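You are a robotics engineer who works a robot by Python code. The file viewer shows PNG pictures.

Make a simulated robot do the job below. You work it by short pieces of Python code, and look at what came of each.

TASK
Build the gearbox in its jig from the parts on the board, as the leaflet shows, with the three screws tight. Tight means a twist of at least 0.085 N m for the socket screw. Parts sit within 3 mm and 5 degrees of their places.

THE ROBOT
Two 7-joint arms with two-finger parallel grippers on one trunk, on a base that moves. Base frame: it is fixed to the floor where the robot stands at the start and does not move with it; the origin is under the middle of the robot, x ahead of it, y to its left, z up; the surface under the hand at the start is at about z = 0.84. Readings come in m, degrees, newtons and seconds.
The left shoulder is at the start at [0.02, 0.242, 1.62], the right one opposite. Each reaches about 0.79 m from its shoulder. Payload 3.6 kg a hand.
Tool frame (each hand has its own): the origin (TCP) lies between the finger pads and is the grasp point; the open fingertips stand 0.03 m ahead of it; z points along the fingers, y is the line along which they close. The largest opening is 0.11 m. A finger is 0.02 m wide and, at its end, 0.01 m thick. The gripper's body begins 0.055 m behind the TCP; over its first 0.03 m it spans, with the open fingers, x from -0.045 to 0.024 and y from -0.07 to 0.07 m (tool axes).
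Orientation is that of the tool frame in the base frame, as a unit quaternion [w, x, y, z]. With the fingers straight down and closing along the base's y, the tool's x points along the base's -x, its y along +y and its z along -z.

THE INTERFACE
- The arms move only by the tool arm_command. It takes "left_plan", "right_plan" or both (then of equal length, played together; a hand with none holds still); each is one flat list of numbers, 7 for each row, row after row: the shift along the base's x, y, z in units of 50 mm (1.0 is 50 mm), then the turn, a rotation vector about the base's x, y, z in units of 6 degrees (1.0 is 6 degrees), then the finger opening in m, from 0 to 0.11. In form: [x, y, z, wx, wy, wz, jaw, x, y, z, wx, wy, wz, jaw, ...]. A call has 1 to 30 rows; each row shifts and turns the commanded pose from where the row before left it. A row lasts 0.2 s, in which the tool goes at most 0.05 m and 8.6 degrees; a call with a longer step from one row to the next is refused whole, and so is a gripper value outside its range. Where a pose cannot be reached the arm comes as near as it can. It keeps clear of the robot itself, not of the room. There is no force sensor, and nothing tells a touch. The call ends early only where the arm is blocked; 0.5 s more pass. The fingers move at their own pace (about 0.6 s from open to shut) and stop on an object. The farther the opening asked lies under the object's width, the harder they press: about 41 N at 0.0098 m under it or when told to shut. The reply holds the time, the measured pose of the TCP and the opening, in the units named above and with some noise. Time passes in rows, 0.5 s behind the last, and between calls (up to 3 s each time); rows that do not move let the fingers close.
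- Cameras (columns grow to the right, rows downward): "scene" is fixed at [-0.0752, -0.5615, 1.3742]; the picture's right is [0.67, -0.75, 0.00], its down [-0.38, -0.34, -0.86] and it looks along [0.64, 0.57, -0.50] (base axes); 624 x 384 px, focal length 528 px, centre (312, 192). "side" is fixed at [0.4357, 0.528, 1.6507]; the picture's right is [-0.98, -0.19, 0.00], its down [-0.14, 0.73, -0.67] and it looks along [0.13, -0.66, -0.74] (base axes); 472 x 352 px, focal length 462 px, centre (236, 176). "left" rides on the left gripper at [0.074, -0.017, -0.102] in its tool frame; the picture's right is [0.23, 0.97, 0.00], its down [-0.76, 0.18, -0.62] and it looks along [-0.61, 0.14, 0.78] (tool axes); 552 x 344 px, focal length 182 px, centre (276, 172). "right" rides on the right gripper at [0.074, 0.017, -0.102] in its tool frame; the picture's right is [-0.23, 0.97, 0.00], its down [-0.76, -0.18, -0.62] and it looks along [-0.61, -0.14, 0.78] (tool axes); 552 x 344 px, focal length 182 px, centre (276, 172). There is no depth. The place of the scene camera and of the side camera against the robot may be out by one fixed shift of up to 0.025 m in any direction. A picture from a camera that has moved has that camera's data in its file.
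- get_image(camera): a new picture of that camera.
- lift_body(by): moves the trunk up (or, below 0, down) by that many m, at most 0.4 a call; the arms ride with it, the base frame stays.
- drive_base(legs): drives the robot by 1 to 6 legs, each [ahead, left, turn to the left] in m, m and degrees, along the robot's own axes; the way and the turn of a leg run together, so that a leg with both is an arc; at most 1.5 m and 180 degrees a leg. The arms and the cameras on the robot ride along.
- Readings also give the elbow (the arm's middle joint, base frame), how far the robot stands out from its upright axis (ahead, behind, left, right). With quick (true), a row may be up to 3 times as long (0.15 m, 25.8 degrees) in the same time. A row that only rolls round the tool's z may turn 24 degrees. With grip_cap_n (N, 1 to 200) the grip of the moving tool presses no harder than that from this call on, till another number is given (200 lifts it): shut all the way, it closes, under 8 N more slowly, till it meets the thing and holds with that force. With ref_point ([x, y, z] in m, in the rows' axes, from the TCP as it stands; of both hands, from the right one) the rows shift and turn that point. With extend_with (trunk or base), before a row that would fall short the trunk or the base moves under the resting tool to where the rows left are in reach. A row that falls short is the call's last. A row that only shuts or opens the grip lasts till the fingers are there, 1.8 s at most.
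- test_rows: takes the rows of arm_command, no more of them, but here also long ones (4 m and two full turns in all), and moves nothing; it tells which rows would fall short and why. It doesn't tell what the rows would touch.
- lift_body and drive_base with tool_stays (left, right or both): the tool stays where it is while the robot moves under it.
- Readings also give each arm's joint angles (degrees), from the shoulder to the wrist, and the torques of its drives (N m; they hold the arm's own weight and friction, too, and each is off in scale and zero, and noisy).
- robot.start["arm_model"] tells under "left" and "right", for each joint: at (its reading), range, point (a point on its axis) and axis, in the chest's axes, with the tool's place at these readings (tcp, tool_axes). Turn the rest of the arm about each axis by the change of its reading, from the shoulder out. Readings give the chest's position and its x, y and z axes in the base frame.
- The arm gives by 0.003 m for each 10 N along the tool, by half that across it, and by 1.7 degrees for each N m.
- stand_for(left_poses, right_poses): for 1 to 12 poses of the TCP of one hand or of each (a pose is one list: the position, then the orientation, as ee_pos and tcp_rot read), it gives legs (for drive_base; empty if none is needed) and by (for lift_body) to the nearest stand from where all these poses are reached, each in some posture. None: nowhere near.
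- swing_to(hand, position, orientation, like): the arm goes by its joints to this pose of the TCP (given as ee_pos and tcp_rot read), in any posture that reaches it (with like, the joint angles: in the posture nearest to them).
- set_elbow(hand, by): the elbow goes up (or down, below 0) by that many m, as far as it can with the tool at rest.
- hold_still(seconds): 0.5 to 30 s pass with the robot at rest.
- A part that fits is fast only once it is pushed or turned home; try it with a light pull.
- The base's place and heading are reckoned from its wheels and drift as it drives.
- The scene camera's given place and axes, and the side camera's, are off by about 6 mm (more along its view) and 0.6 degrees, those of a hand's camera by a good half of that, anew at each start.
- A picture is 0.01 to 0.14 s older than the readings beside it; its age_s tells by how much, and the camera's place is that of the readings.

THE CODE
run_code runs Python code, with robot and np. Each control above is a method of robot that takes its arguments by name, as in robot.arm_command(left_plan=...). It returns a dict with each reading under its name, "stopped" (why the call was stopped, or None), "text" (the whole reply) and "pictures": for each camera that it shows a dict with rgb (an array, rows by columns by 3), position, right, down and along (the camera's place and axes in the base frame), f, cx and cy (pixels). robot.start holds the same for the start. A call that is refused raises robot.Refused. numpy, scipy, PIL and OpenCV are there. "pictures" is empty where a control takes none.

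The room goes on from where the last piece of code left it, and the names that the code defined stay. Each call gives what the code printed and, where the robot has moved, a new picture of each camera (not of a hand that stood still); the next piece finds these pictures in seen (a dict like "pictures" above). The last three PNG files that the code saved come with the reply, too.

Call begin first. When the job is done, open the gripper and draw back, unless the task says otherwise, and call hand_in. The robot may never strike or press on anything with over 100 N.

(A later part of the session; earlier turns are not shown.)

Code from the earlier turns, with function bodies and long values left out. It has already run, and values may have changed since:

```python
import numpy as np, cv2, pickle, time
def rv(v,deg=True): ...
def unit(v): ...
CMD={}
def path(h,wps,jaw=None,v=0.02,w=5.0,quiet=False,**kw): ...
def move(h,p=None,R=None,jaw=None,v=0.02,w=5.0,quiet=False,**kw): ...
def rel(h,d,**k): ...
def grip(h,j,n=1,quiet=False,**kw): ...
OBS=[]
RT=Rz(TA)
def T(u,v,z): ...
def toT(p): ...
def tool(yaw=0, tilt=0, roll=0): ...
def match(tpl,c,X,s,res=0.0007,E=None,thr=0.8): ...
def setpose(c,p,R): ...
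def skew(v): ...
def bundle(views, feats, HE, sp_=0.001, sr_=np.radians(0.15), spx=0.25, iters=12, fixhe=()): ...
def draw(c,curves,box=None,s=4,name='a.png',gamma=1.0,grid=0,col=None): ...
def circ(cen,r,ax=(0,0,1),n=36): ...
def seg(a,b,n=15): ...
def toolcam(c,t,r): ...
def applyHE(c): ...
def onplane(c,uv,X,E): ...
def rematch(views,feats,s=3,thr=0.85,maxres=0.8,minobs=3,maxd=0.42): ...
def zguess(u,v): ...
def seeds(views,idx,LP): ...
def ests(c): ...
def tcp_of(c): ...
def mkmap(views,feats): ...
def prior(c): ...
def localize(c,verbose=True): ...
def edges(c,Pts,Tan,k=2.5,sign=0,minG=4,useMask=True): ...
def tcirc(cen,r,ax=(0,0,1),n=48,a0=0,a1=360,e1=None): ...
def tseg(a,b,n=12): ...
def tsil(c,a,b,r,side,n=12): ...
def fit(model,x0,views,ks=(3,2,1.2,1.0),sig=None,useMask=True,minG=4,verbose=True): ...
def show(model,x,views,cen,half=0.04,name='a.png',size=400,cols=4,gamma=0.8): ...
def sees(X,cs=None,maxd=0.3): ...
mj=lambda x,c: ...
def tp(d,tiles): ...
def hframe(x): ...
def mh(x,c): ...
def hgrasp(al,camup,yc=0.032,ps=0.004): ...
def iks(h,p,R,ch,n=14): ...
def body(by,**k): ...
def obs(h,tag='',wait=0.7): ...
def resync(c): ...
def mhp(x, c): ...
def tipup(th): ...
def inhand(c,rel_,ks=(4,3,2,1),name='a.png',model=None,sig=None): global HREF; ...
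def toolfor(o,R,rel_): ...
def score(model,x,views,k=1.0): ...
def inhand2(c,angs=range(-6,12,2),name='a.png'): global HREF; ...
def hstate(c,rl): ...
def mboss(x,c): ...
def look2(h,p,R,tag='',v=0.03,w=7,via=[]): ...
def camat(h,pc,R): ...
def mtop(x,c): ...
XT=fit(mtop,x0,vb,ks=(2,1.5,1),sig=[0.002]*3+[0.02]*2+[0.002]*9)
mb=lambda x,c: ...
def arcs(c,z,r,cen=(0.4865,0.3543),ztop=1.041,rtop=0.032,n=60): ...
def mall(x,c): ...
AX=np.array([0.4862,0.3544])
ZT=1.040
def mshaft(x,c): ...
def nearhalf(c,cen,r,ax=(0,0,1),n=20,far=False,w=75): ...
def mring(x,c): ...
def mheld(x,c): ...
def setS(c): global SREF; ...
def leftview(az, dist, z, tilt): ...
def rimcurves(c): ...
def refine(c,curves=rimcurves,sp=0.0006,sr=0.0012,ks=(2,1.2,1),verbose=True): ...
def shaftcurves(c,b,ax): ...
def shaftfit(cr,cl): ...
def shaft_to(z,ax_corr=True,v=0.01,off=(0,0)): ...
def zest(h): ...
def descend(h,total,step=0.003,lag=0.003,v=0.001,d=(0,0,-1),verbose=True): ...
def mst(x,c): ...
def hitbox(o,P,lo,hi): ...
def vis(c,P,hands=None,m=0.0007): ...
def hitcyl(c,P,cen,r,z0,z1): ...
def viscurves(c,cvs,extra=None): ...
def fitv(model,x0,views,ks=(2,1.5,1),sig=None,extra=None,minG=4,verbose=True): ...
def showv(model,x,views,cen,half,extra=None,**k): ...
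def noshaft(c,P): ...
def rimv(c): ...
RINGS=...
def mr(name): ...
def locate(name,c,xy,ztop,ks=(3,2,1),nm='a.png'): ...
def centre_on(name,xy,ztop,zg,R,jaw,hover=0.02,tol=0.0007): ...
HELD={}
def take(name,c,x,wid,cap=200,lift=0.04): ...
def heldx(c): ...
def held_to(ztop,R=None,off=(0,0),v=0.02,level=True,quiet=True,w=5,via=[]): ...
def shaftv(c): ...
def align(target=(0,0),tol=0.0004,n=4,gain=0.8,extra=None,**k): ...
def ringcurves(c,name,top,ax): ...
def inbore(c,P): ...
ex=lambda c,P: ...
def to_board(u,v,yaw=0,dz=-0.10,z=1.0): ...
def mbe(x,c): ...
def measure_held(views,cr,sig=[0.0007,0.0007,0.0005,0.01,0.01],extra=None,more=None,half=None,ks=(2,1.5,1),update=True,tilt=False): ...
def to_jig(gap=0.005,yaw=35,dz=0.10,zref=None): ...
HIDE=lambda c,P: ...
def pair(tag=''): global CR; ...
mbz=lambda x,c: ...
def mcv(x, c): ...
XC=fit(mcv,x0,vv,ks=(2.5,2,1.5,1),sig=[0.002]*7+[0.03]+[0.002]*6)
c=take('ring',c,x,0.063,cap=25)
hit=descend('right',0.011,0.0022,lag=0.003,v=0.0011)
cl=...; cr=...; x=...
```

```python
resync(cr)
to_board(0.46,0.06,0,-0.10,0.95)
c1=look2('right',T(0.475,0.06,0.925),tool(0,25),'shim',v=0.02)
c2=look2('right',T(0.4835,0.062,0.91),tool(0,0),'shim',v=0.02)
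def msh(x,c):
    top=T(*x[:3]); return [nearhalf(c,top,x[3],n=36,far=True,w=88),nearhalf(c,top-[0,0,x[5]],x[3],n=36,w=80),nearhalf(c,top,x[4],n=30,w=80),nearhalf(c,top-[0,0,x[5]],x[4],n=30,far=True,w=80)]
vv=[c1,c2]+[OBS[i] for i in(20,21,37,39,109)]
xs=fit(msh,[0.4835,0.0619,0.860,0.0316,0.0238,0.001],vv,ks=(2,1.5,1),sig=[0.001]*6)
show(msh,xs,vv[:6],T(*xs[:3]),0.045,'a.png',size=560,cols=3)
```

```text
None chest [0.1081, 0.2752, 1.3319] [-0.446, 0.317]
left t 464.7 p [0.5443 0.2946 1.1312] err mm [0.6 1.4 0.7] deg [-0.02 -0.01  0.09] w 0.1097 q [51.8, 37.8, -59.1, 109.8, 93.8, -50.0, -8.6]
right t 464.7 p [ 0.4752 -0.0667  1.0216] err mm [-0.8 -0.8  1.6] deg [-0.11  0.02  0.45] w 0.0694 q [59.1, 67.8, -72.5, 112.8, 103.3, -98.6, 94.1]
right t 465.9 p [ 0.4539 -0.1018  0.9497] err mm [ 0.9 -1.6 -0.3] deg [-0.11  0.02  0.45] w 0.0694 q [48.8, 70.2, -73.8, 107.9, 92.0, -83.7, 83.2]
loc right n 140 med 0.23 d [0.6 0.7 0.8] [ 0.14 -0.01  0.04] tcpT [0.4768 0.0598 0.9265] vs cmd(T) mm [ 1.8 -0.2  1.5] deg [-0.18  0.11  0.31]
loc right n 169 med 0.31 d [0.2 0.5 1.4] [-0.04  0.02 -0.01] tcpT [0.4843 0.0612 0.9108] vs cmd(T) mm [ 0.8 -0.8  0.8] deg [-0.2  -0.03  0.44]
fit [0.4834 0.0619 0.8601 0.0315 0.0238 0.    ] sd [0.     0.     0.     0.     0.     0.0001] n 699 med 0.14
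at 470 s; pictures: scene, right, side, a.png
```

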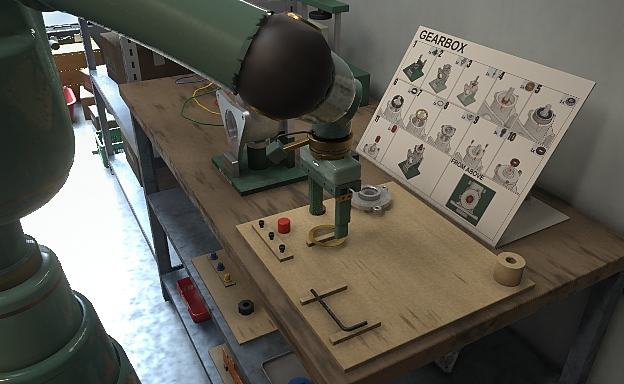

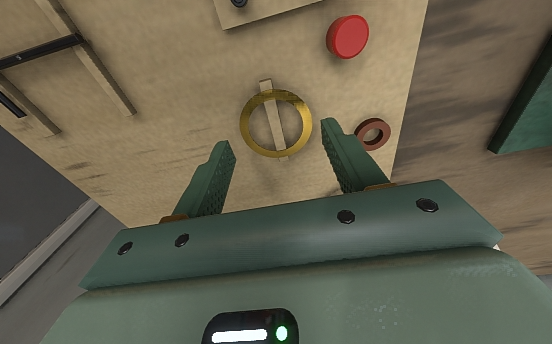

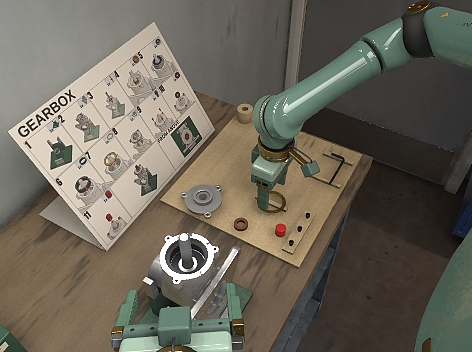

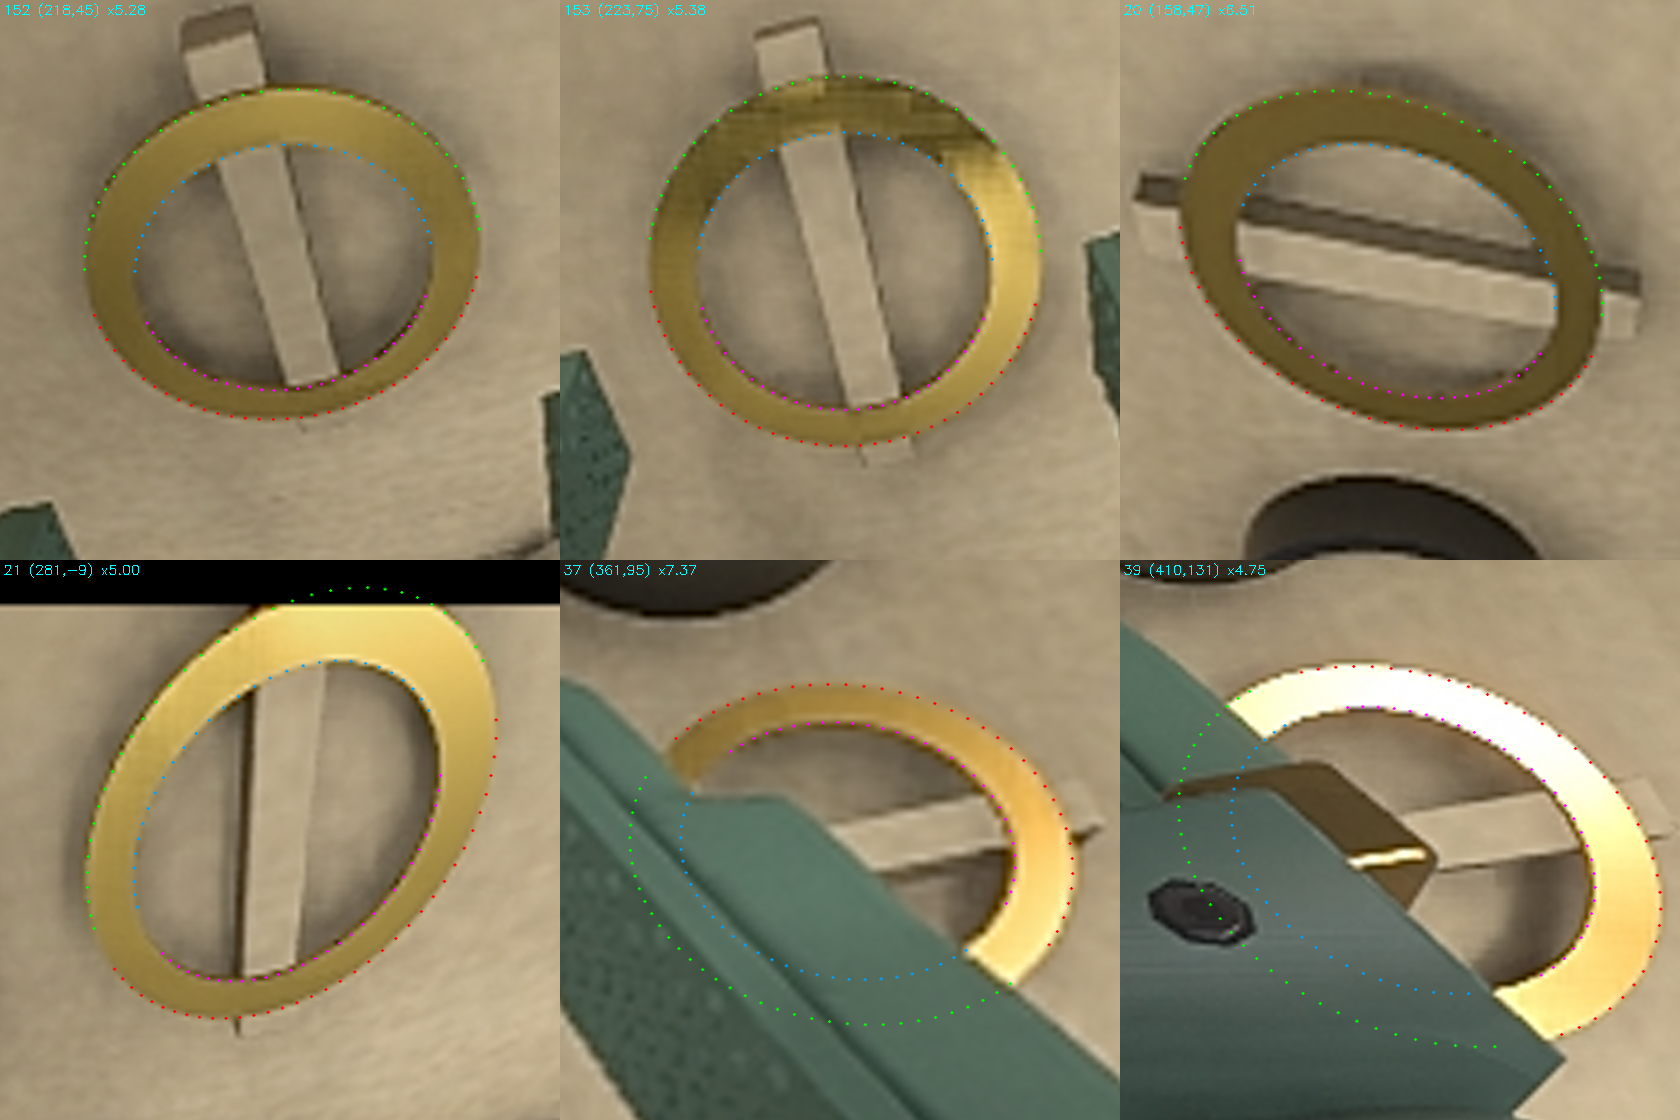

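```python
resync(c2); RINGS['shim'].update(ro=0.0315)
c,x=centre_on('shim',xs[:2],0.860,0.8845,tool(0,0),0.074,hover=0.015)
c=take('shim',c,x,0.063,cap=10)
```

```text
loc right n 152 med 0.33 d [-0.1  0.5  1. ] [ 0.02 -0.04  0.01] tcpT [0.4841 0.0613 0.8998] vs cmd(T) mm [ 0.7 -0.6  0.3] deg [-0.23  0.06 -0.07]
fit [ 0.4834  0.0619  0.8601 -0.0007 -0.0002] sd [0.06 0.04 0.12 1.84 1.86] n 88 med 0.13
loc right n 114 med 0.36 d [-0.  -0.1  0.6] [ 0.    0.02 -0.05] tcpT [0.482  0.0633 0.8844] vs cmd(T) mm [-1.4  1.4 -0.1] deg [ 0.18 -0.26 -0.06]
fit [ 0.4833  0.062   0.8602 -0.0014  0.0002] sd [0.06 0.04 0.11 1.78 1.82] n 87 med 0.13
to go mm [ 1.3 -1.4  0.1]
loc right n 117 med 0.31 d [-0.4 -0.   0.3] [ 0.07 -0.02  0.02] tcpT [0.4831 0.0619 0.8844] vs cmd(T) mm [-1.3  1.1 -0.2] deg [ 0.18 -0.21 -0.06]
fit [ 0.4833  0.062   0.8602 -0.0015  0.    ] sd [0.06 0.04 0.11 1.78 1.8 ] n 87 med 0.10
to go mm [0.2 0.1 0.1]
right t 476.9 p [ 0.4754 -0.1064  0.8839] err mm [-0.8  1.3 -0.7] deg [ 0.07 -0.25 -0.02] w 0.0622 q [44.6, 61.8, -74.5, 93.6, 86.4, -75.8, 75.7]
right t 478.9 p [ 0.4757 -0.1071  0.9239] err mm [-0.5  0.6 -0.7] deg [-0.04 -0.23 -0.02] w 0.0622 q [47.6, 65.6, -73.3, 99.5, 90.6, -81.2, 78.7]
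loc right n 178 med 0.28 d [-0.5 -0.4  0.4] [ 0.07  0.01 -0.01] tcpT [0.4832 0.0618 0.9246] vs cmd(T) mm [-1.3  1.  -0. ] deg [ 0.16 -0.11 -0.02]
fit [ 0.4834  0.062   0.8998 -0.0041  0.0028] sd [0.09 0.05 0.2  4.43 4.08] n 84 med 0.14
in hand mm [-0.21  0.15 24.75] axis [ 0.0021  0.0056 -1.    ] | off axis mm [  -2.76 -292.41] top z 0.8998 tilt deg [-0.23  0.16]
at 480 s; pictures: scene, right, side, a.png
```

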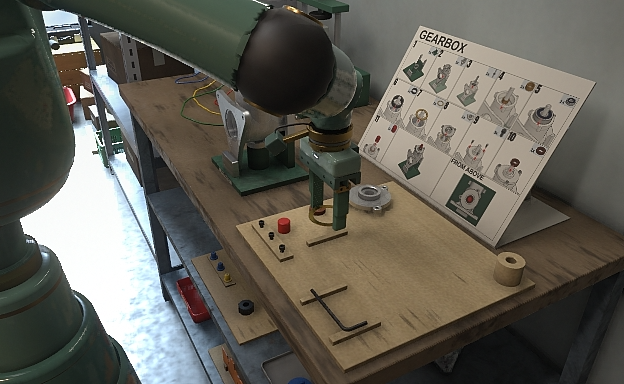

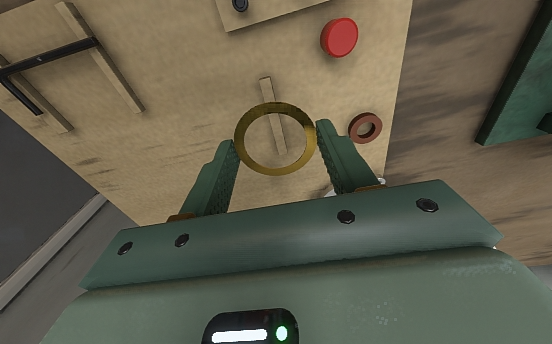

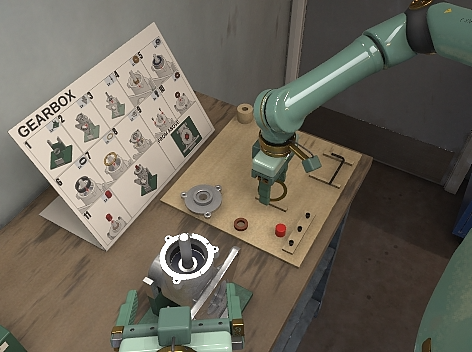

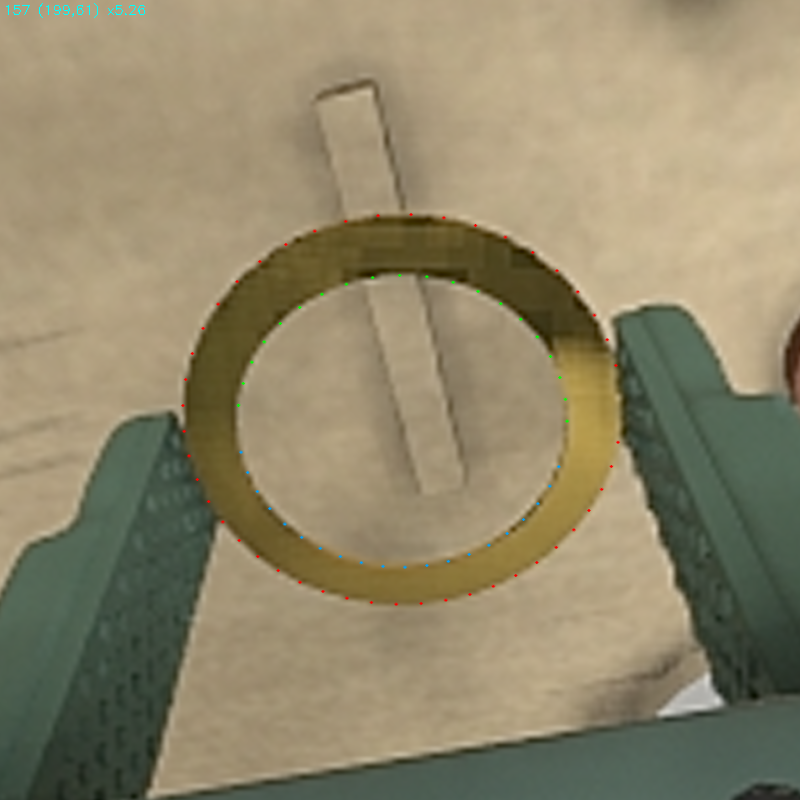

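```python
resync(c); to_jig(gap=0.01)
cr,cl=pair('shim'); resync(cr); x=measure_held([cr,cl],cr,extra=noshaft,sig=[0.0007,0.0007,0.0007,0.03,0.03])
held_to(1.0712-HELD['rel'][0][2],v=0.006,level=False)
x,cr,cl=align(n=5,tol=0.0003,sig=[0.0007,0.0007,0.0007,0.03,0.03])
```

```text
None chest [0.0957, 0.2753, 1.4288] [-0.546, 0.217]
left t 483.1 p [0.5442 0.2946 1.1303] err mm [ 0.5  1.4 -0.2] deg [-0.03  0.05 -0.13] w 0.1097 q [40.9, 33.5, -60.1, 97.0, 96.7, -43.2, -29.5]
right t 483.1 p [ 0.4623 -0.1042  1.1293] err mm [-0.1 -0.6 -0.7] deg [-0.23  0.12 -0.35] w 0.0622 q [52.1, 71.9, -64.8, 111.1, 105.7, -100.0, 71.2]
loc right n 282 med 0.12 d [ 0.1 -0.8 -0.2] [-0.03  0.01 -0.04] tcpT [0.4871 0.3538 1.1231] vs cmd(T) mm [ 1.1 -0.3 -1.6] deg [-0.18  0.03 -0.24]
fit [ 0.4872  0.3541  1.0979 -0.0231  0.0002] sd [0.07 0.05 0.11 2.78 4.77] n 98 med 0.18
in hand mm [-0.52  0.14 25.13] axis [ 0.0177  0.0143 -0.9997] | off axis mm [ 1.03 -0.26] top z 1.0979 tilt deg [-1.32  0.01]
loc right n 305 med 0.12 d [ 0.1 -0.2  0.1] [-0.03  0.08  0.01] tcpT [0.4859 0.3547 1.0713] vs cmd(T) mm [0.  0.7 0.1] deg [0.01 0.   0.01]
fit [ 0.4858  0.3549  1.0463 -0.0056 -0.0022] sd [0.05 0.05 0.07 3.14 3.12] n 124 med 0.22
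in hand mm [-0.27  0.09 25.  ] axis [ 0.0047  0.0027 -1.    ] | off axis mm [-0.44  0.53] top z 1.0463 tilt deg [-0.32 -0.13]
loc right n 307 med 0.11 d [0.5 0.2 0.1] [-0.01  0.09  0.  ] tcpT [0.4864 0.355  1.0719] vs cmd(T) mm [0.2 1.4 0.7] deg [0.03 0.02 0.  ]
fit [ 0.4863  0.3553  1.0466 -0.0096  0.0012] sd [0.05 0.05 0.07 2.7  3.14] n 128 med 0.20
in hand mm [-0.43  0.1  25.21] axis [ 0.0063  0.0081 -0.9999] | off axis mm [0.05 0.89] top z 1.0466 tilt deg [-0.55  0.07]
loc right n 298 med 0.10 d [ 0.2 -0.1  0.3] [-0.02  0.07 -0.07] tcpT [0.4858 0.3533 1.0723] vs cmd(T) mm [-0.4  0.5  1.1] deg [ 0.01  0.01 -0.  ]
fit [ 0.4857  0.3535  1.0471 -0.0065 -0.0049] sd [0.06 0.05 0.07 2.78 3.12] n 126 med 0.22
in hand mm [-0.32  0.07 25.15] axis [ 0.007   0.0011 -1.    ] | off axis mm [-0.52 -0.85] top z 1.0471 tilt deg [-0.37 -0.28]
loc right n 307 med 0.11 d [-0.1  0.   0.8] [ 0.    0.04 -0.01] tcpT [0.4866 0.3544 1.0718] vs cmd(T) mm [0.1 0.9 0.6] deg [0.03 0.   0.01]
fit [ 0.4866  0.3547  1.0466 -0.0073  0.0004] sd [0.05 0.05 0.07 2.6  3.06] n 121 med 0.18
in hand mm [-0.33  0.09 25.07] axis [ 0.0045  0.006  -1.    ] | off axis mm [0.36 0.32] top z 1.0466 tilt deg [-0.42  0.02]
loc right n 306 med 0.11 d [ 0.1 -0.4 -0.1] [-0.02  0.02 -0.03] tcpT [0.4858 0.354  1.0723] vs cmd(T) mm [-0.5  0.7  1.1] deg [0.03 0.   0.01]
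fit [ 0.4857  0.3543  1.0471 -0.005  -0.0046] sd [0.05 0.05 0.07 2.61 3.12] n 126 med 0.20
in hand mm [-0.34  0.06 25.15] axis [ 0.0054  0.0007 -1.    ] | off axis mm [-0.55 -0.07] top z 1.0471 tilt deg [-0.29 -0.27]
at 495 s; pictures: scene, right, side, a.png
```

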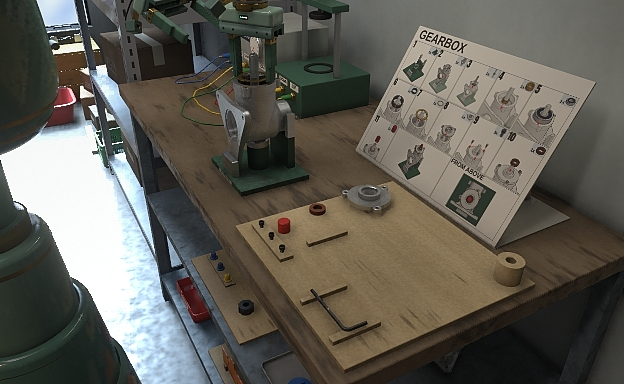

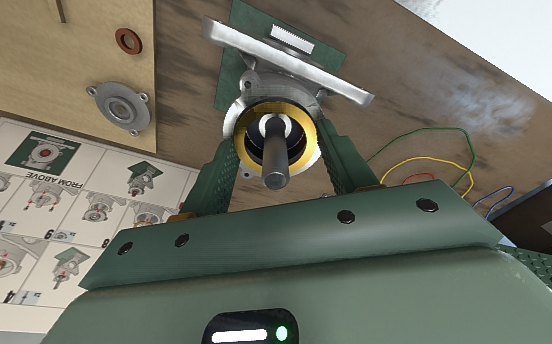

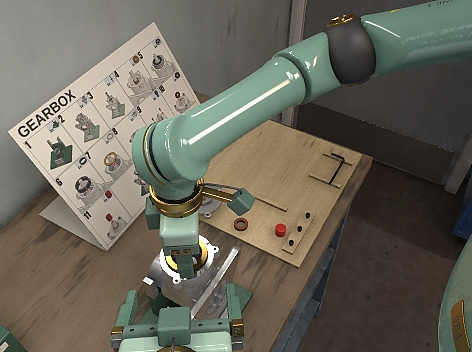

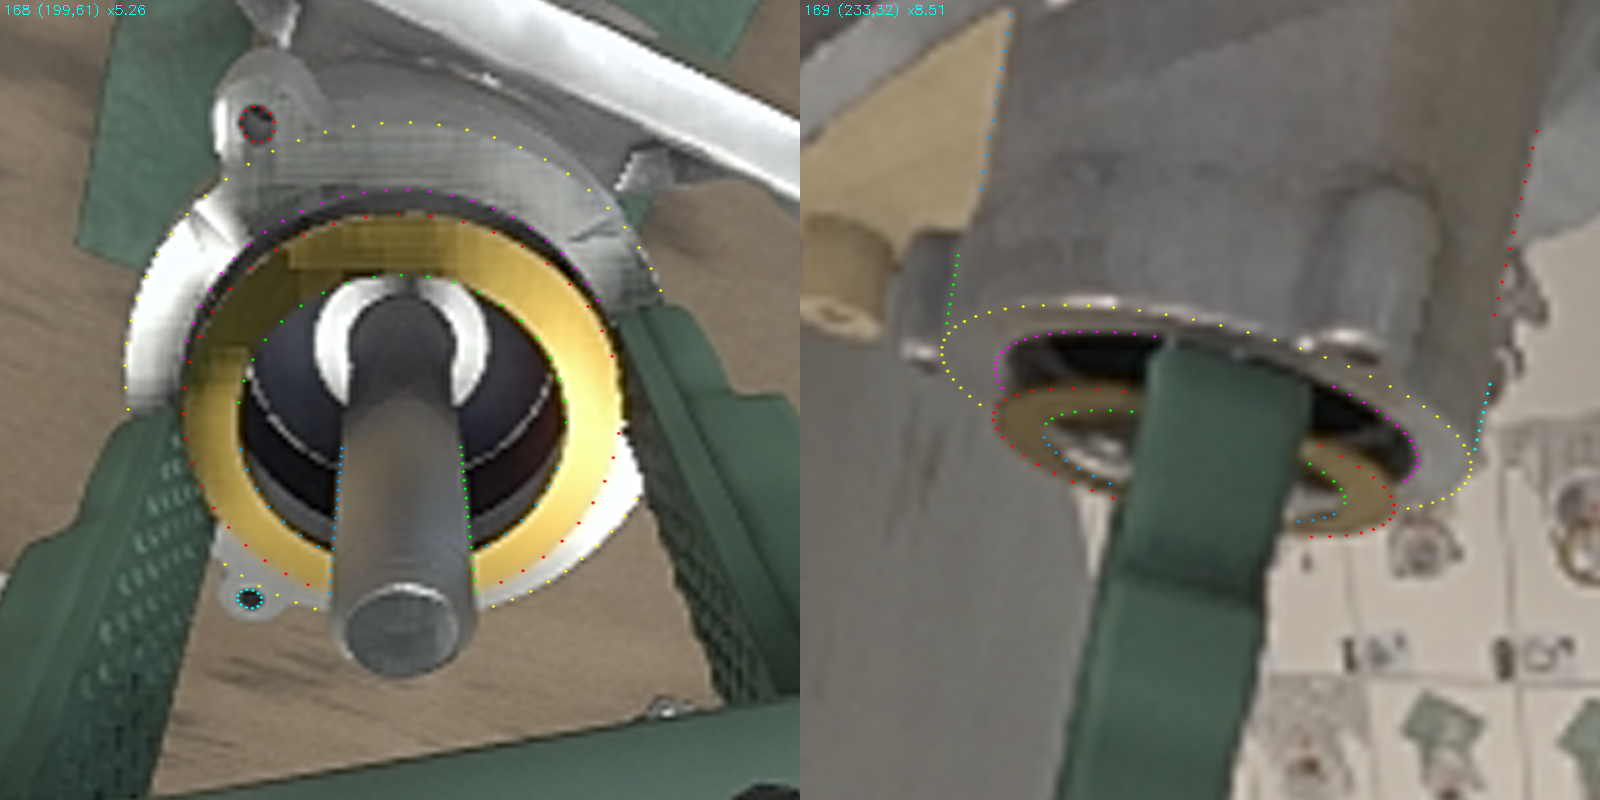

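```python
rel('right',T(0.0004,0,-0.0018),v=0.001,quiet=True)
x,cr,cl=align(n=7,tol=0.00032,gain=0.5,sig=[0.0007,0.0007,0.0007,0.03,0.03])
if np.linalg.norm(x[:2]-AX)<0.0005:
    grip('right',0.07,4,grip_cap_n=200); rel('right',[0,0,0.06],v=0.012); HELD.clear()
    cr,cl=pair('b')
    mrz=lambda x,c:[tcirc(T(*x[:3]),0.0238,unit(T(x[3],x[4],1)),n=60)]
    x=fitv(mrz,[AX[0],AX[1],1.034,0,0],[cr,cl],ks=(3,2,1),sig=[0.0004,0.0004,0.004,0.05,0.05],extra=ex)
    showv(mrz,x,[cr,cl],T(*x[:3]),0.05,extra=ex,size=800,name='b.png')
```

```text
loc right n 305 med 0.12 d [-0.3 -0.5  0.5] [-0.03  0.05 -0.03] tcpT [0.4862 0.3544 1.0707] vs cmd(T) mm [-0.5  1.2  1.3] deg [ 0.01  0.02 -0.  ]
fit [ 0.486   0.3546  1.0457 -0.0075 -0.0007] sd [0.05 0.05 0.07 2.91 3.17] n 120 med 0.19
in hand mm [-0.3   0.09 25.04] axis [ 0.0058  0.0052 -1.    ] | off axis mm [-0.2   0.22] top z 1.0457 tilt deg [-0.43 -0.04]
right t 498.0 p [0.5766 0.1668 1.0699] err mm [-1.3  0.3  0.5] deg [ 0.05 -0.05  0.08] w 0.0701 q [60.2, 19.7, -73.2, 75.8, 94.6, -106.3, 71.3]
right t 499.5 p [0.5758 0.1677 1.1288] err mm [-2.1  1.2 -0.6] deg [ 0.05 -0.05  0.08] w 0.0701 q [65.4, 21.9, -72.1, 82.2, 103.7, -115.0, 79.1]
loc right n 289 med 0.13 d [-0.3 -0.5  0.9] [-0.04  0.08 -0.03] tcpT [0.4849 0.3534 1.1295] vs cmd(T) mm [-1.8  0.2  0.1] deg [ 0.02  0.05 -0.  ]
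fit [ 0.4864  0.3543  1.0336 -0.002   0.012 ] sd [0.07 0.06 0.15 6.6  8.01] n 75 med 0.08
at 500 s; pictures: scene, right, side, a.png, b.png
```

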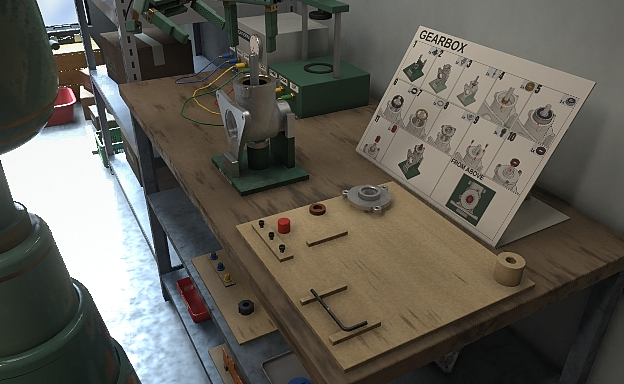

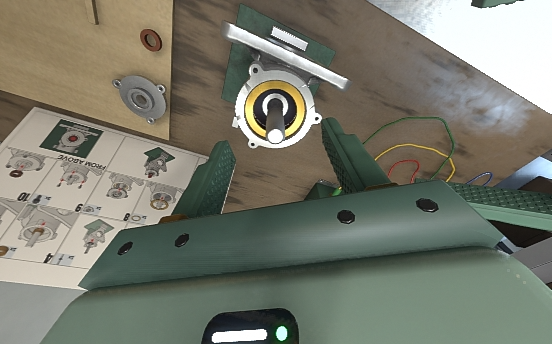

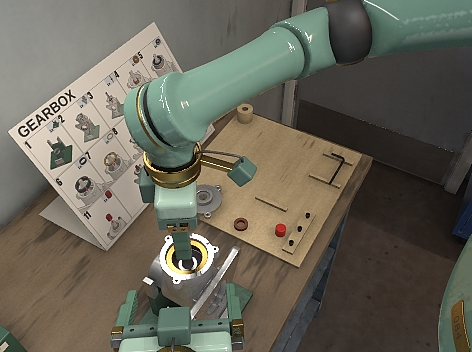

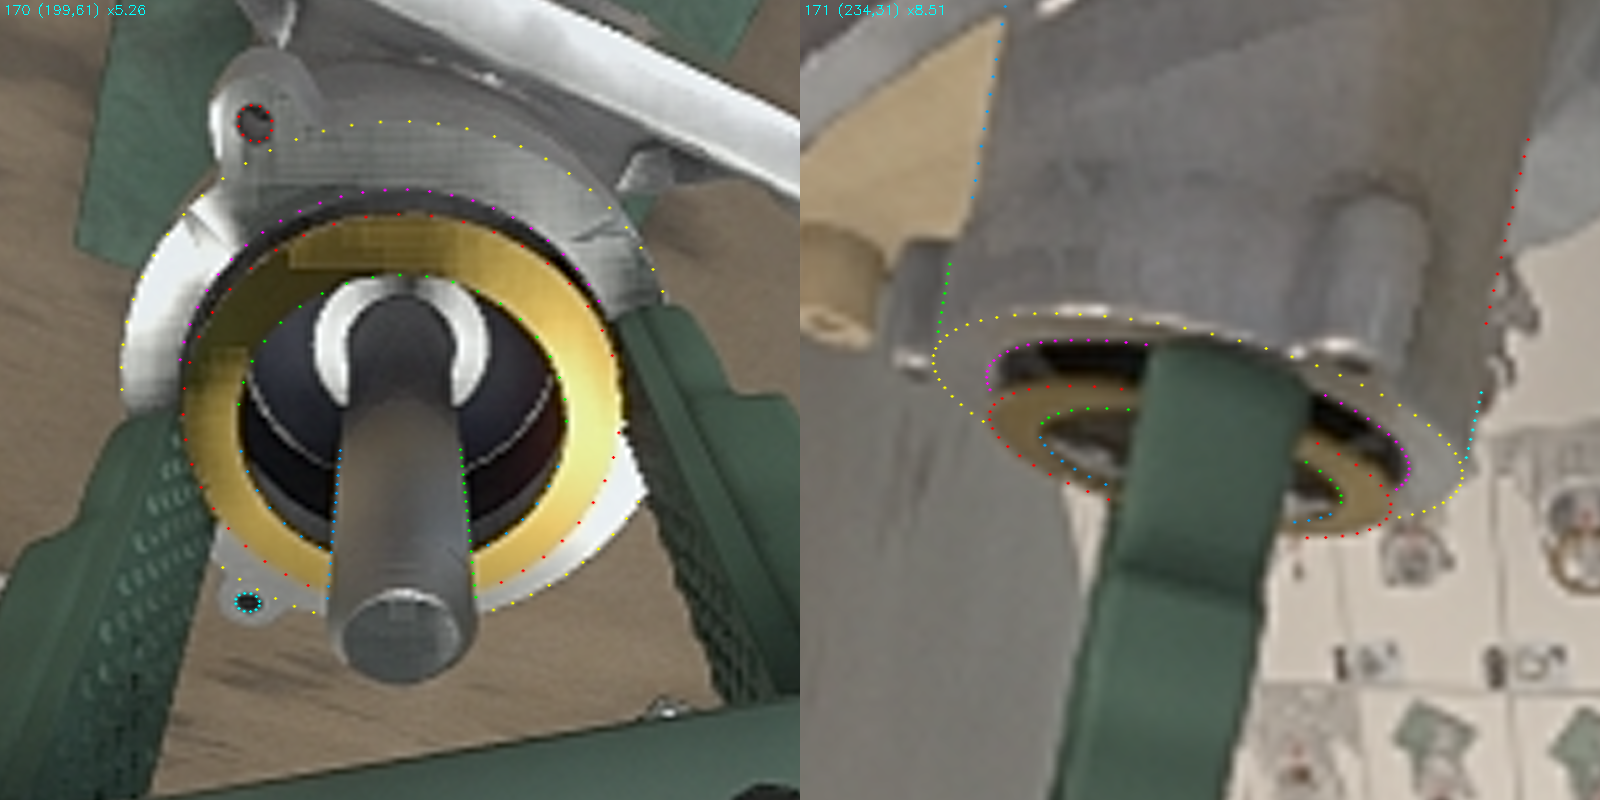

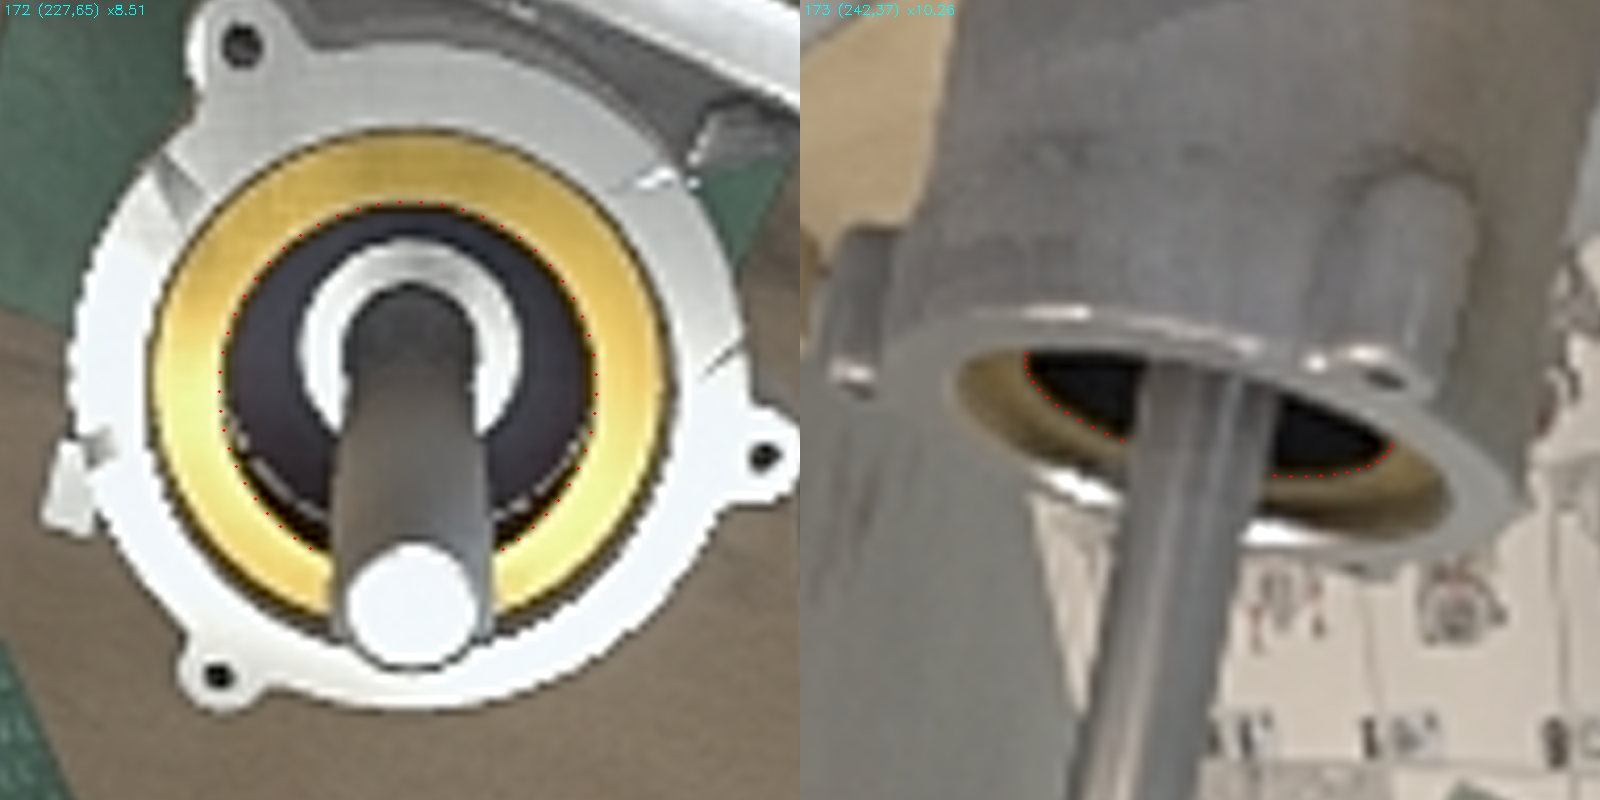

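```python
resync(cr)
RINGS['cover']=dict(ro=0.0407,ri=0.009,h=0.023)
def covercurves(c,top,ax,ang):
    C=lambda d:top-ax*d; above=c.setdefault('abcover',(c['position']-top)@ax>0.01); out=[]
    e1=unit(RT[:,0]-ax*(RT[:,0]@ax)); e2=np.cross(ax,e1)
    if above:
        P_,T_=tcirc(C(0.0099),0.0407,ax,90); k=np.abs(((np.arange(90)*4-np.degrees(c.setdefault('ang0',ang))+60)%120)-60)>11
        out+=[(P_[k],T_[k]),tcirc(top,0.021,ax,40),nearhalf(c,top,0.0162,ax,20),tcirc(C(0.0049),0.0092,ax,24)]
        for k in range(3):
            a=ang+k*2*np.pi/3; out.append(tcirc(C(0.0106)+0.0446*(np.cos(a)*e1+np.sin(a)*e2),0.0073,ax,24))
    else: out+=[nearhalf(c,C(0.0099),0.0407,ax,30)]
    out+=[nearhalf(c,C(0.0179),0.0407,ax,30,w=70)]
    return out
def mcover(x,c): return covercurves(c,T(*x[:3]),unit(T(x[3],x[4],1)),x[5])
COVANG=XC[7]
_mr=mr
def mr(name):
    if name=='cover': return lambda x,c:covercurves(c,T(*x[:3]),unit(T(x[3],x[4],1)),COVANG)
    return _mr(name)
to_board(0.60,0.125,50,-0.12,0.95)
c,x=centre_on('cover',XC[:2],0.8739,0.8945,tool(65.3,0),0.056,hover=0.02)
```

```text
None chest [0.1121, 0.2747, 1.3121] [-0.426, 0.337]
left t 504.8 p [0.5436 0.294  1.1314] err mm [-0.1  0.8  0.9] deg [-0.02 -0.01  0.09] w 0.1097 q [54.7, 38.6, -58.7, 112.1, 94.1, -51.5, -4.7]
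right t 504.8 p [ 0.4785 -0.067   1.0017] err mm [ 2.5 -1.1  1.7] deg [ 0.28 -0.16  0.28] w 0.0701 q [52.2, 67.2, -63.3, 113.4, 103.4, -102.3, 45.0]
right t 506.3 p [ 0.6085 -0.0874  0.9505] err mm [ 1.8 -0.7  0.5] deg [0.22 0.06 0.17] w 0.0701 q [57.5, 45.0, -61.6, 71.7, 97.6, -100.7, 22.7]
loc right n 143 med 0.23 d [-0.3 -0.3  0.4] [0.06 0.06 0.09] tcpT [0.6156 0.1343 0.9154] vs cmd(T) mm [1.2 1.7 0.9] deg [-0.03  0.19 -0.07]
fit [ 0.6145  0.1326  0.8738  0.0008 -0.0016] sd [0.03 0.04 0.09 1.58 1.51] n 203 med 0.10
loc right n 108 med 0.25 d [-0.1  0.2  0.7] [0.07 0.04 0.05] tcpT [0.6143 0.1335 0.8946] vs cmd(T) mm [-0.2  0.9  0.1] deg [-0.02  0.18 -0.1 ]
fit [ 0.6145  0.1326  0.8738  0.0016 -0.0014] sd [0.03 0.03 0.08 1.55 1.42] n 196 med 0.13
to go mm [ 0.1 -0.8 -0.1]
loc right n 106 med 0.27 d [ 0.5 -0.2  0.7] [0.06 0.01 0.08] tcpT [0.6146 0.1326 0.8945] vs cmd(T) mm [0.1 0.7 0.1] deg [ 0.01  0.17 -0.1 ]
fit [ 0.6144  0.1326  0.8738  0.0004 -0.001 ] sd [0.03 0.03 0.08 1.59 1.41] n 194 med 0.12
to go mm [-0.2  0.  -0. ]
at 511 s; pictures: scene, right, side, a.png
```

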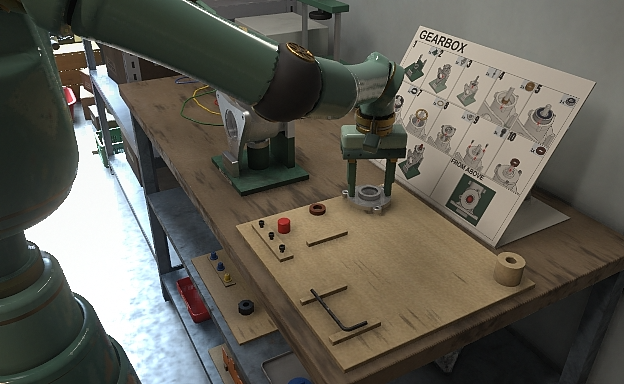

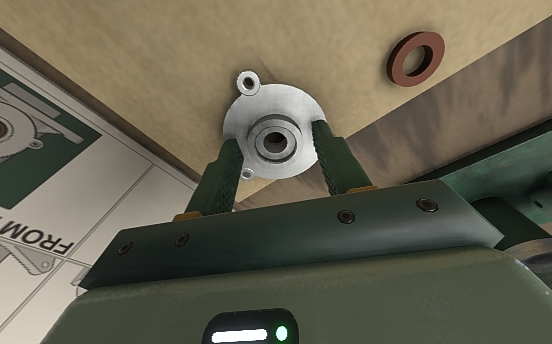

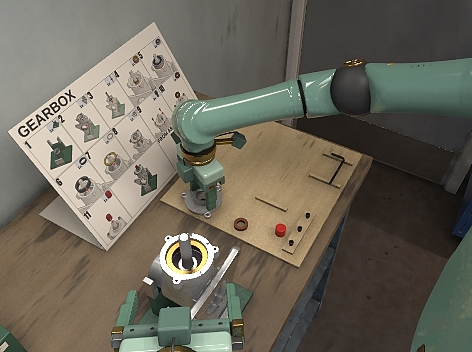

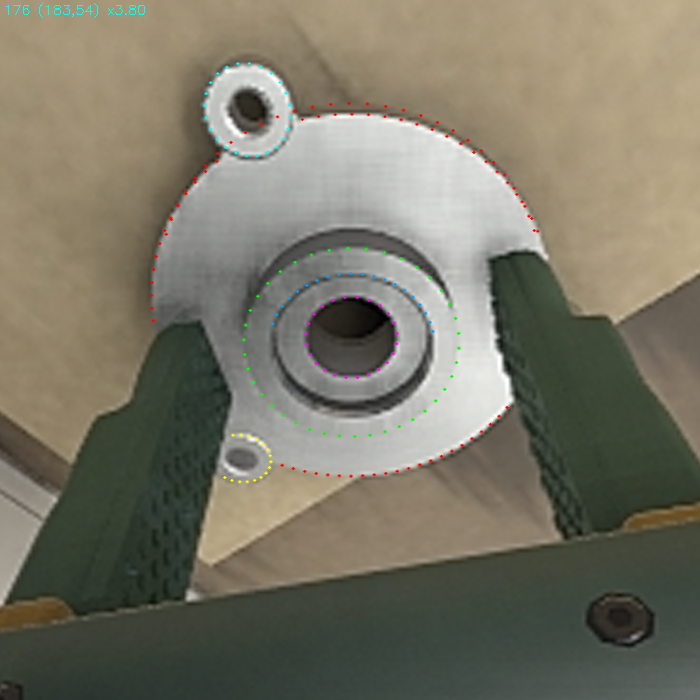

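```python
def yawof(R): x=toT(-R[:,0]); return np.arctan2(x[1],x[0])
dang=COVANG-yawof(c['tcp'][1])
c=take('cover',c,x,0.042)
resync(c); to_jig(dz=0.12)
HANG=np.mean([np.arctan2(XT[8+2*k],XT[7+2*k])-a for k,a in zip(range(3),np.radians([0,120,-120]))]); print(np.degrees(HANG))
def cover_meas(cr,cl,update=True):
    global dang,COVANG
    x=fitv(mcover,np.r_[heldx(cr),yawof(cr['tcp'][1])+dang],[cr,cl],sig=[0.0007,0.0007,0.0005,0.02,0.02,0.02],extra=noshaft); p,R=cr['tcp']
    if update: HELD['rel']=(R.T@(T(*x[:3])-p),R.T@unit(T(x[3],x[4],1))); dang=x[5]-yawof(R)
    COVANG=x[5]
    print('off',((x[:2]-AX)*1000).round(2),'z %.4f'%x[2],'tilt',np.degrees(x[3:5]).round(2),'ang err',np.degrees(x[5]-HANG).round(2),'in hand',(R.T@(T(*x[:3])-p)*1000).round(2))
    show(lambda x,c:viscurves(c,mcover(x,c),noshaft)+rimv(c)+shaftv(c),x,[cr,cl],T(*x[:3])-[0,0,0.02],0.07,name='a.png',size=800); return x
cr,cl=pair('cover'); x=cover_meas(cr,cl)
```

```text
right t 513.0 p [ 0.6234 -0.0857  0.8943] err mm [ 0.6 -0.6 -0.1] deg [ 0.26 -0.02  0.25] w 0.041 q [55.1, 37.5, -60.8, 57.7, 90.7, -92.4, -2.6]
right t 515.1 p [ 0.6213 -0.086   0.9332] err mm [-1.5 -0.9 -1.2] deg [0.36 0.03 0.25] w 0.041 q [57.2, 41.1, -60.3, 64.8, 94.9, -99.0, 3.2]
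loc right n 182 med 0.21 d [0.7 0.  0.9] [-0.04  0.    0.03] tcpT [0.6142 0.1311 0.9339] vs cmd(T) mm [-0.4 -0.9 -0.5] deg [0.22 0.14 0.3 ]
fit [ 0.6141  0.1313  0.913   0.0008 -0.0033] sd [0.04 0.04 0.09 2.56 2.14] n 187 med 0.13
in hand mm [-0.1   0.14 20.89] axis [ 0.0001  0.0017 -1.    ] | off axis mm [ 127.89 -223.1 ] top z 0.9130 tilt deg [ 0.05 -0.19]
None chest [0.0956, 0.2747, 1.4302] [-0.546, 0.217]
left t 520.5 p [0.5427 0.2938 1.1309] err mm [-1.   0.6  0.4] deg [0.04 0.07 0.05] w 0.1097 q [41.1, 33.6, -60.5, 97.0, 96.8, -42.8, -29.7]
right t 520.5 p [ 0.4611 -0.1044  1.1495] err mm [-1.3 -0.8 -0.5] deg [-0.46  0.12 -0.24] w 0.041 q [52.1, 72.4, -61.5, 112.6, 109.0, -104.5, 73.5]
-14.746761253840031
loc right n 254 med 0.12 d [-0.7  0.2  0.3] [-0.01  0.08  0.04] tcpT [0.4864 0.3534 1.1382] vs cmd(T) mm [ 0.1 -0.8  0.3] deg [-0.35 -0.13 -0.16]
fit [ 0.4861  0.3536  1.1173 -0.0035  0.0091 -0.2646] sd [0.03 0.03 0.06 1.48 2.07 1.3 ] n 244 med 0.14
off [-0.09 -0.81] z 1.1173 tilt [-0.2   0.52] ang err -0.41 in hand [-0.13  0.16 20.84]
at 525 s; pictures: scene, right, side, a.png
```

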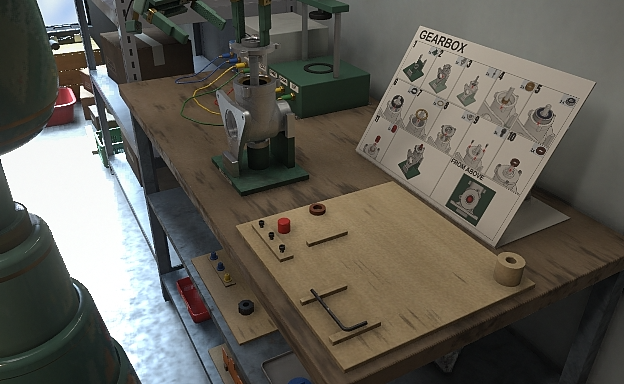

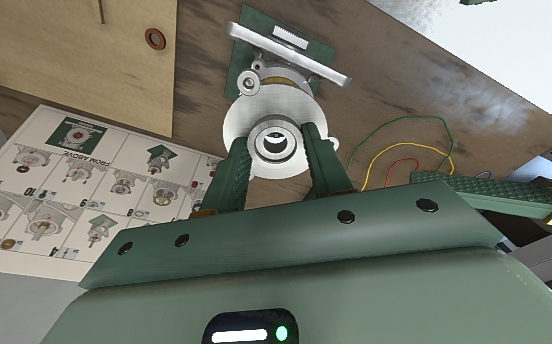

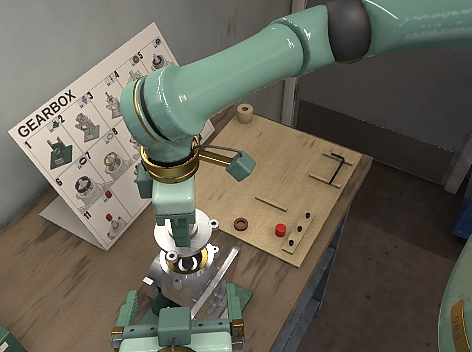

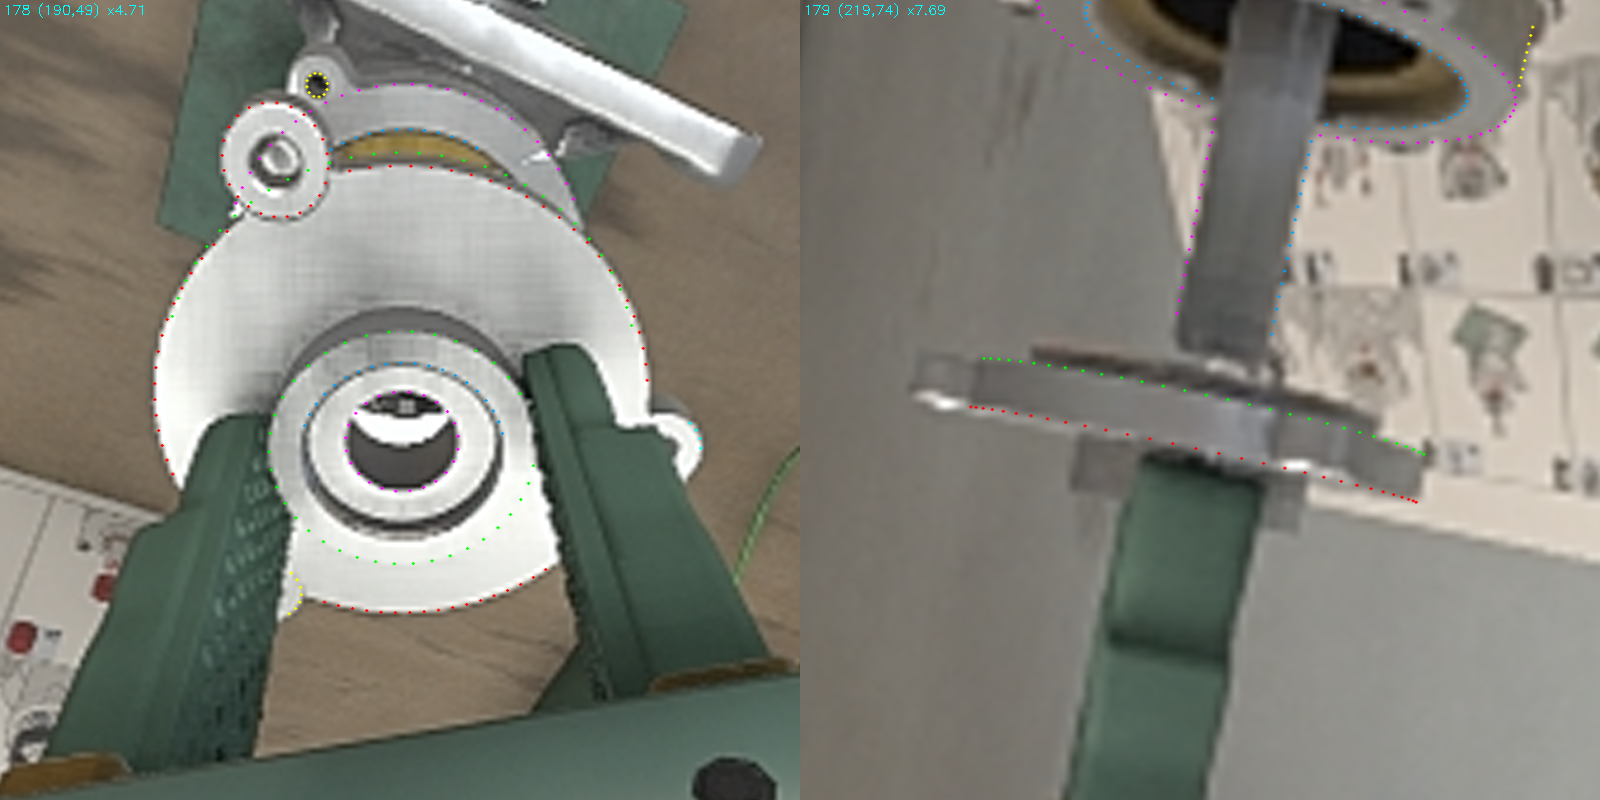

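```python
def cover_fix(x,gain=0.8):
    p,R=CMD['right']; ax=unit(T(x[3],x[4],1)); dR=rv(np.cross(ax,[0,0,1])*gain*0.7+np.array([0,0,(HANG-x[5])*gain]),False)
    top=p+R@HELD['rel'][0]; R2=dR@R; top2=top+T(*(AX-x[:2]),0)*gain
    move('right',top2-R2@HELD['rel'][0],R2,v=0.001,quiet=True)
cover_fix(x); cr,cl=pair('cover'); x=cover_meas(cr,cl)
hit=descend('right',0.015,0.003,lag=0.003,v=0.001,verbose=False)
if not hit: hit=descend('right',0.036,0.006,lag=0.003,v=0.003,verbose=False)
for i in range(4):
    cr,cl=pair('cover'); x=cover_meas(cr,cl)
    if np.linalg.norm(x[:2]-AX)<0.0005 and abs(x[5]-HANG)<0.003: break
    if i<3: cover_fix(x,0.7)
```

```text
loc right n 258 med 0.12 d [-0.4  0.1  0.6] [-0.03  0.    0.06] tcpT [0.4872 0.3542 1.138 ] vs cmd(T) mm [ 0.8 -0.6  0.1] deg [-0.17 -0.08 -0.18]
fit [ 0.4869  0.3545  1.1171 -0.0011  0.0008 -0.2598] sd [0.04 0.03 0.06 1.48 2.06 1.38] n 236 med 0.15
off [0.75 0.12] z 1.1171 tilt [-0.06  0.04] ang err -0.14 in hand [-0.15  0.16 20.88]
loc right n 280 med 0.11 d [ 0.1 -0.2 -0.4] [-0.03  0.04  0.02] tcpT [0.4873 0.3534 1.0869] vs cmd(T) mm [ 0.9 -1.3 -0. ] deg [-0.18 -0.04 -0.18]
fit [ 0.4874  0.3539  1.0657 -0.0059  0.0037 -0.2593] sd [0.03 0.03 0.04 1.32 1.34 1.27] n 327 med 0.21
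off [ 1.19 -0.48] z 1.0657 tilt [-0.34  0.21] ang err -0.11 in hand [-0.22  0.17 21.26]
loc right n 277 med 0.11 d [-0.1  0.3 -0.2] [0.03 0.05 0.01] tcpT [0.4862 0.3535 1.0868] vs cmd(T) mm [ 0.6 -1.5 -0.1] deg [-0.31 -0.23 -0.26]
fit [ 0.4858  0.3538  1.0654 -0.0003  0.0026 -0.2594] sd [0.03 0.03 0.04 1.21 1.29 1.34] n 333 med 0.18
off [-0.37 -0.55] z 1.0654 tilt [-0.02  0.15] ang err -0.12 in hand [-0.24  0.14 21.22]
loc right n 293 med 0.11 d [-0.1  0.2 -0.2] [0.04 0.05 0.  ] tcpT [0.4862 0.3536 1.0868] vs cmd(T) mm [ 0.4 -1.8 -0.1] deg [-0.37 -0.24 -0.34]
fit [ 0.4858  0.3539  1.0655 -0.0011  0.0029 -0.2597] sd [0.03 0.03 0.04 1.18 1.28 1.33] n 329 med 0.19
off [-0.4  -0.53] z 1.0655 tilt [-0.07  0.17] ang err -0.14 in hand [-0.25  0.15 21.21]
loc right n 283 med 0.11 d [-0.6 -0.6 -0.5] [-0.01  0.08 -0.  ] tcpT [0.4868 0.3552 1.0865] vs cmd(T) mm [ 0.6 -0.5 -0.4] deg [-0.5  -0.26 -0.44]
fit [ 0.4865  0.3552  1.0652 -0.0022  0.0026 -0.259 ] sd [0.03 0.03 0.04 1.18 1.29 1.28] n 326 med 0.20
off [0.35 0.83] z 1.0652 tilt [-0.12  0.15] ang err -0.09 in hand [-0.27  0.13 21.31]
at 539 s; pictures: scene, right, side, a.png
```

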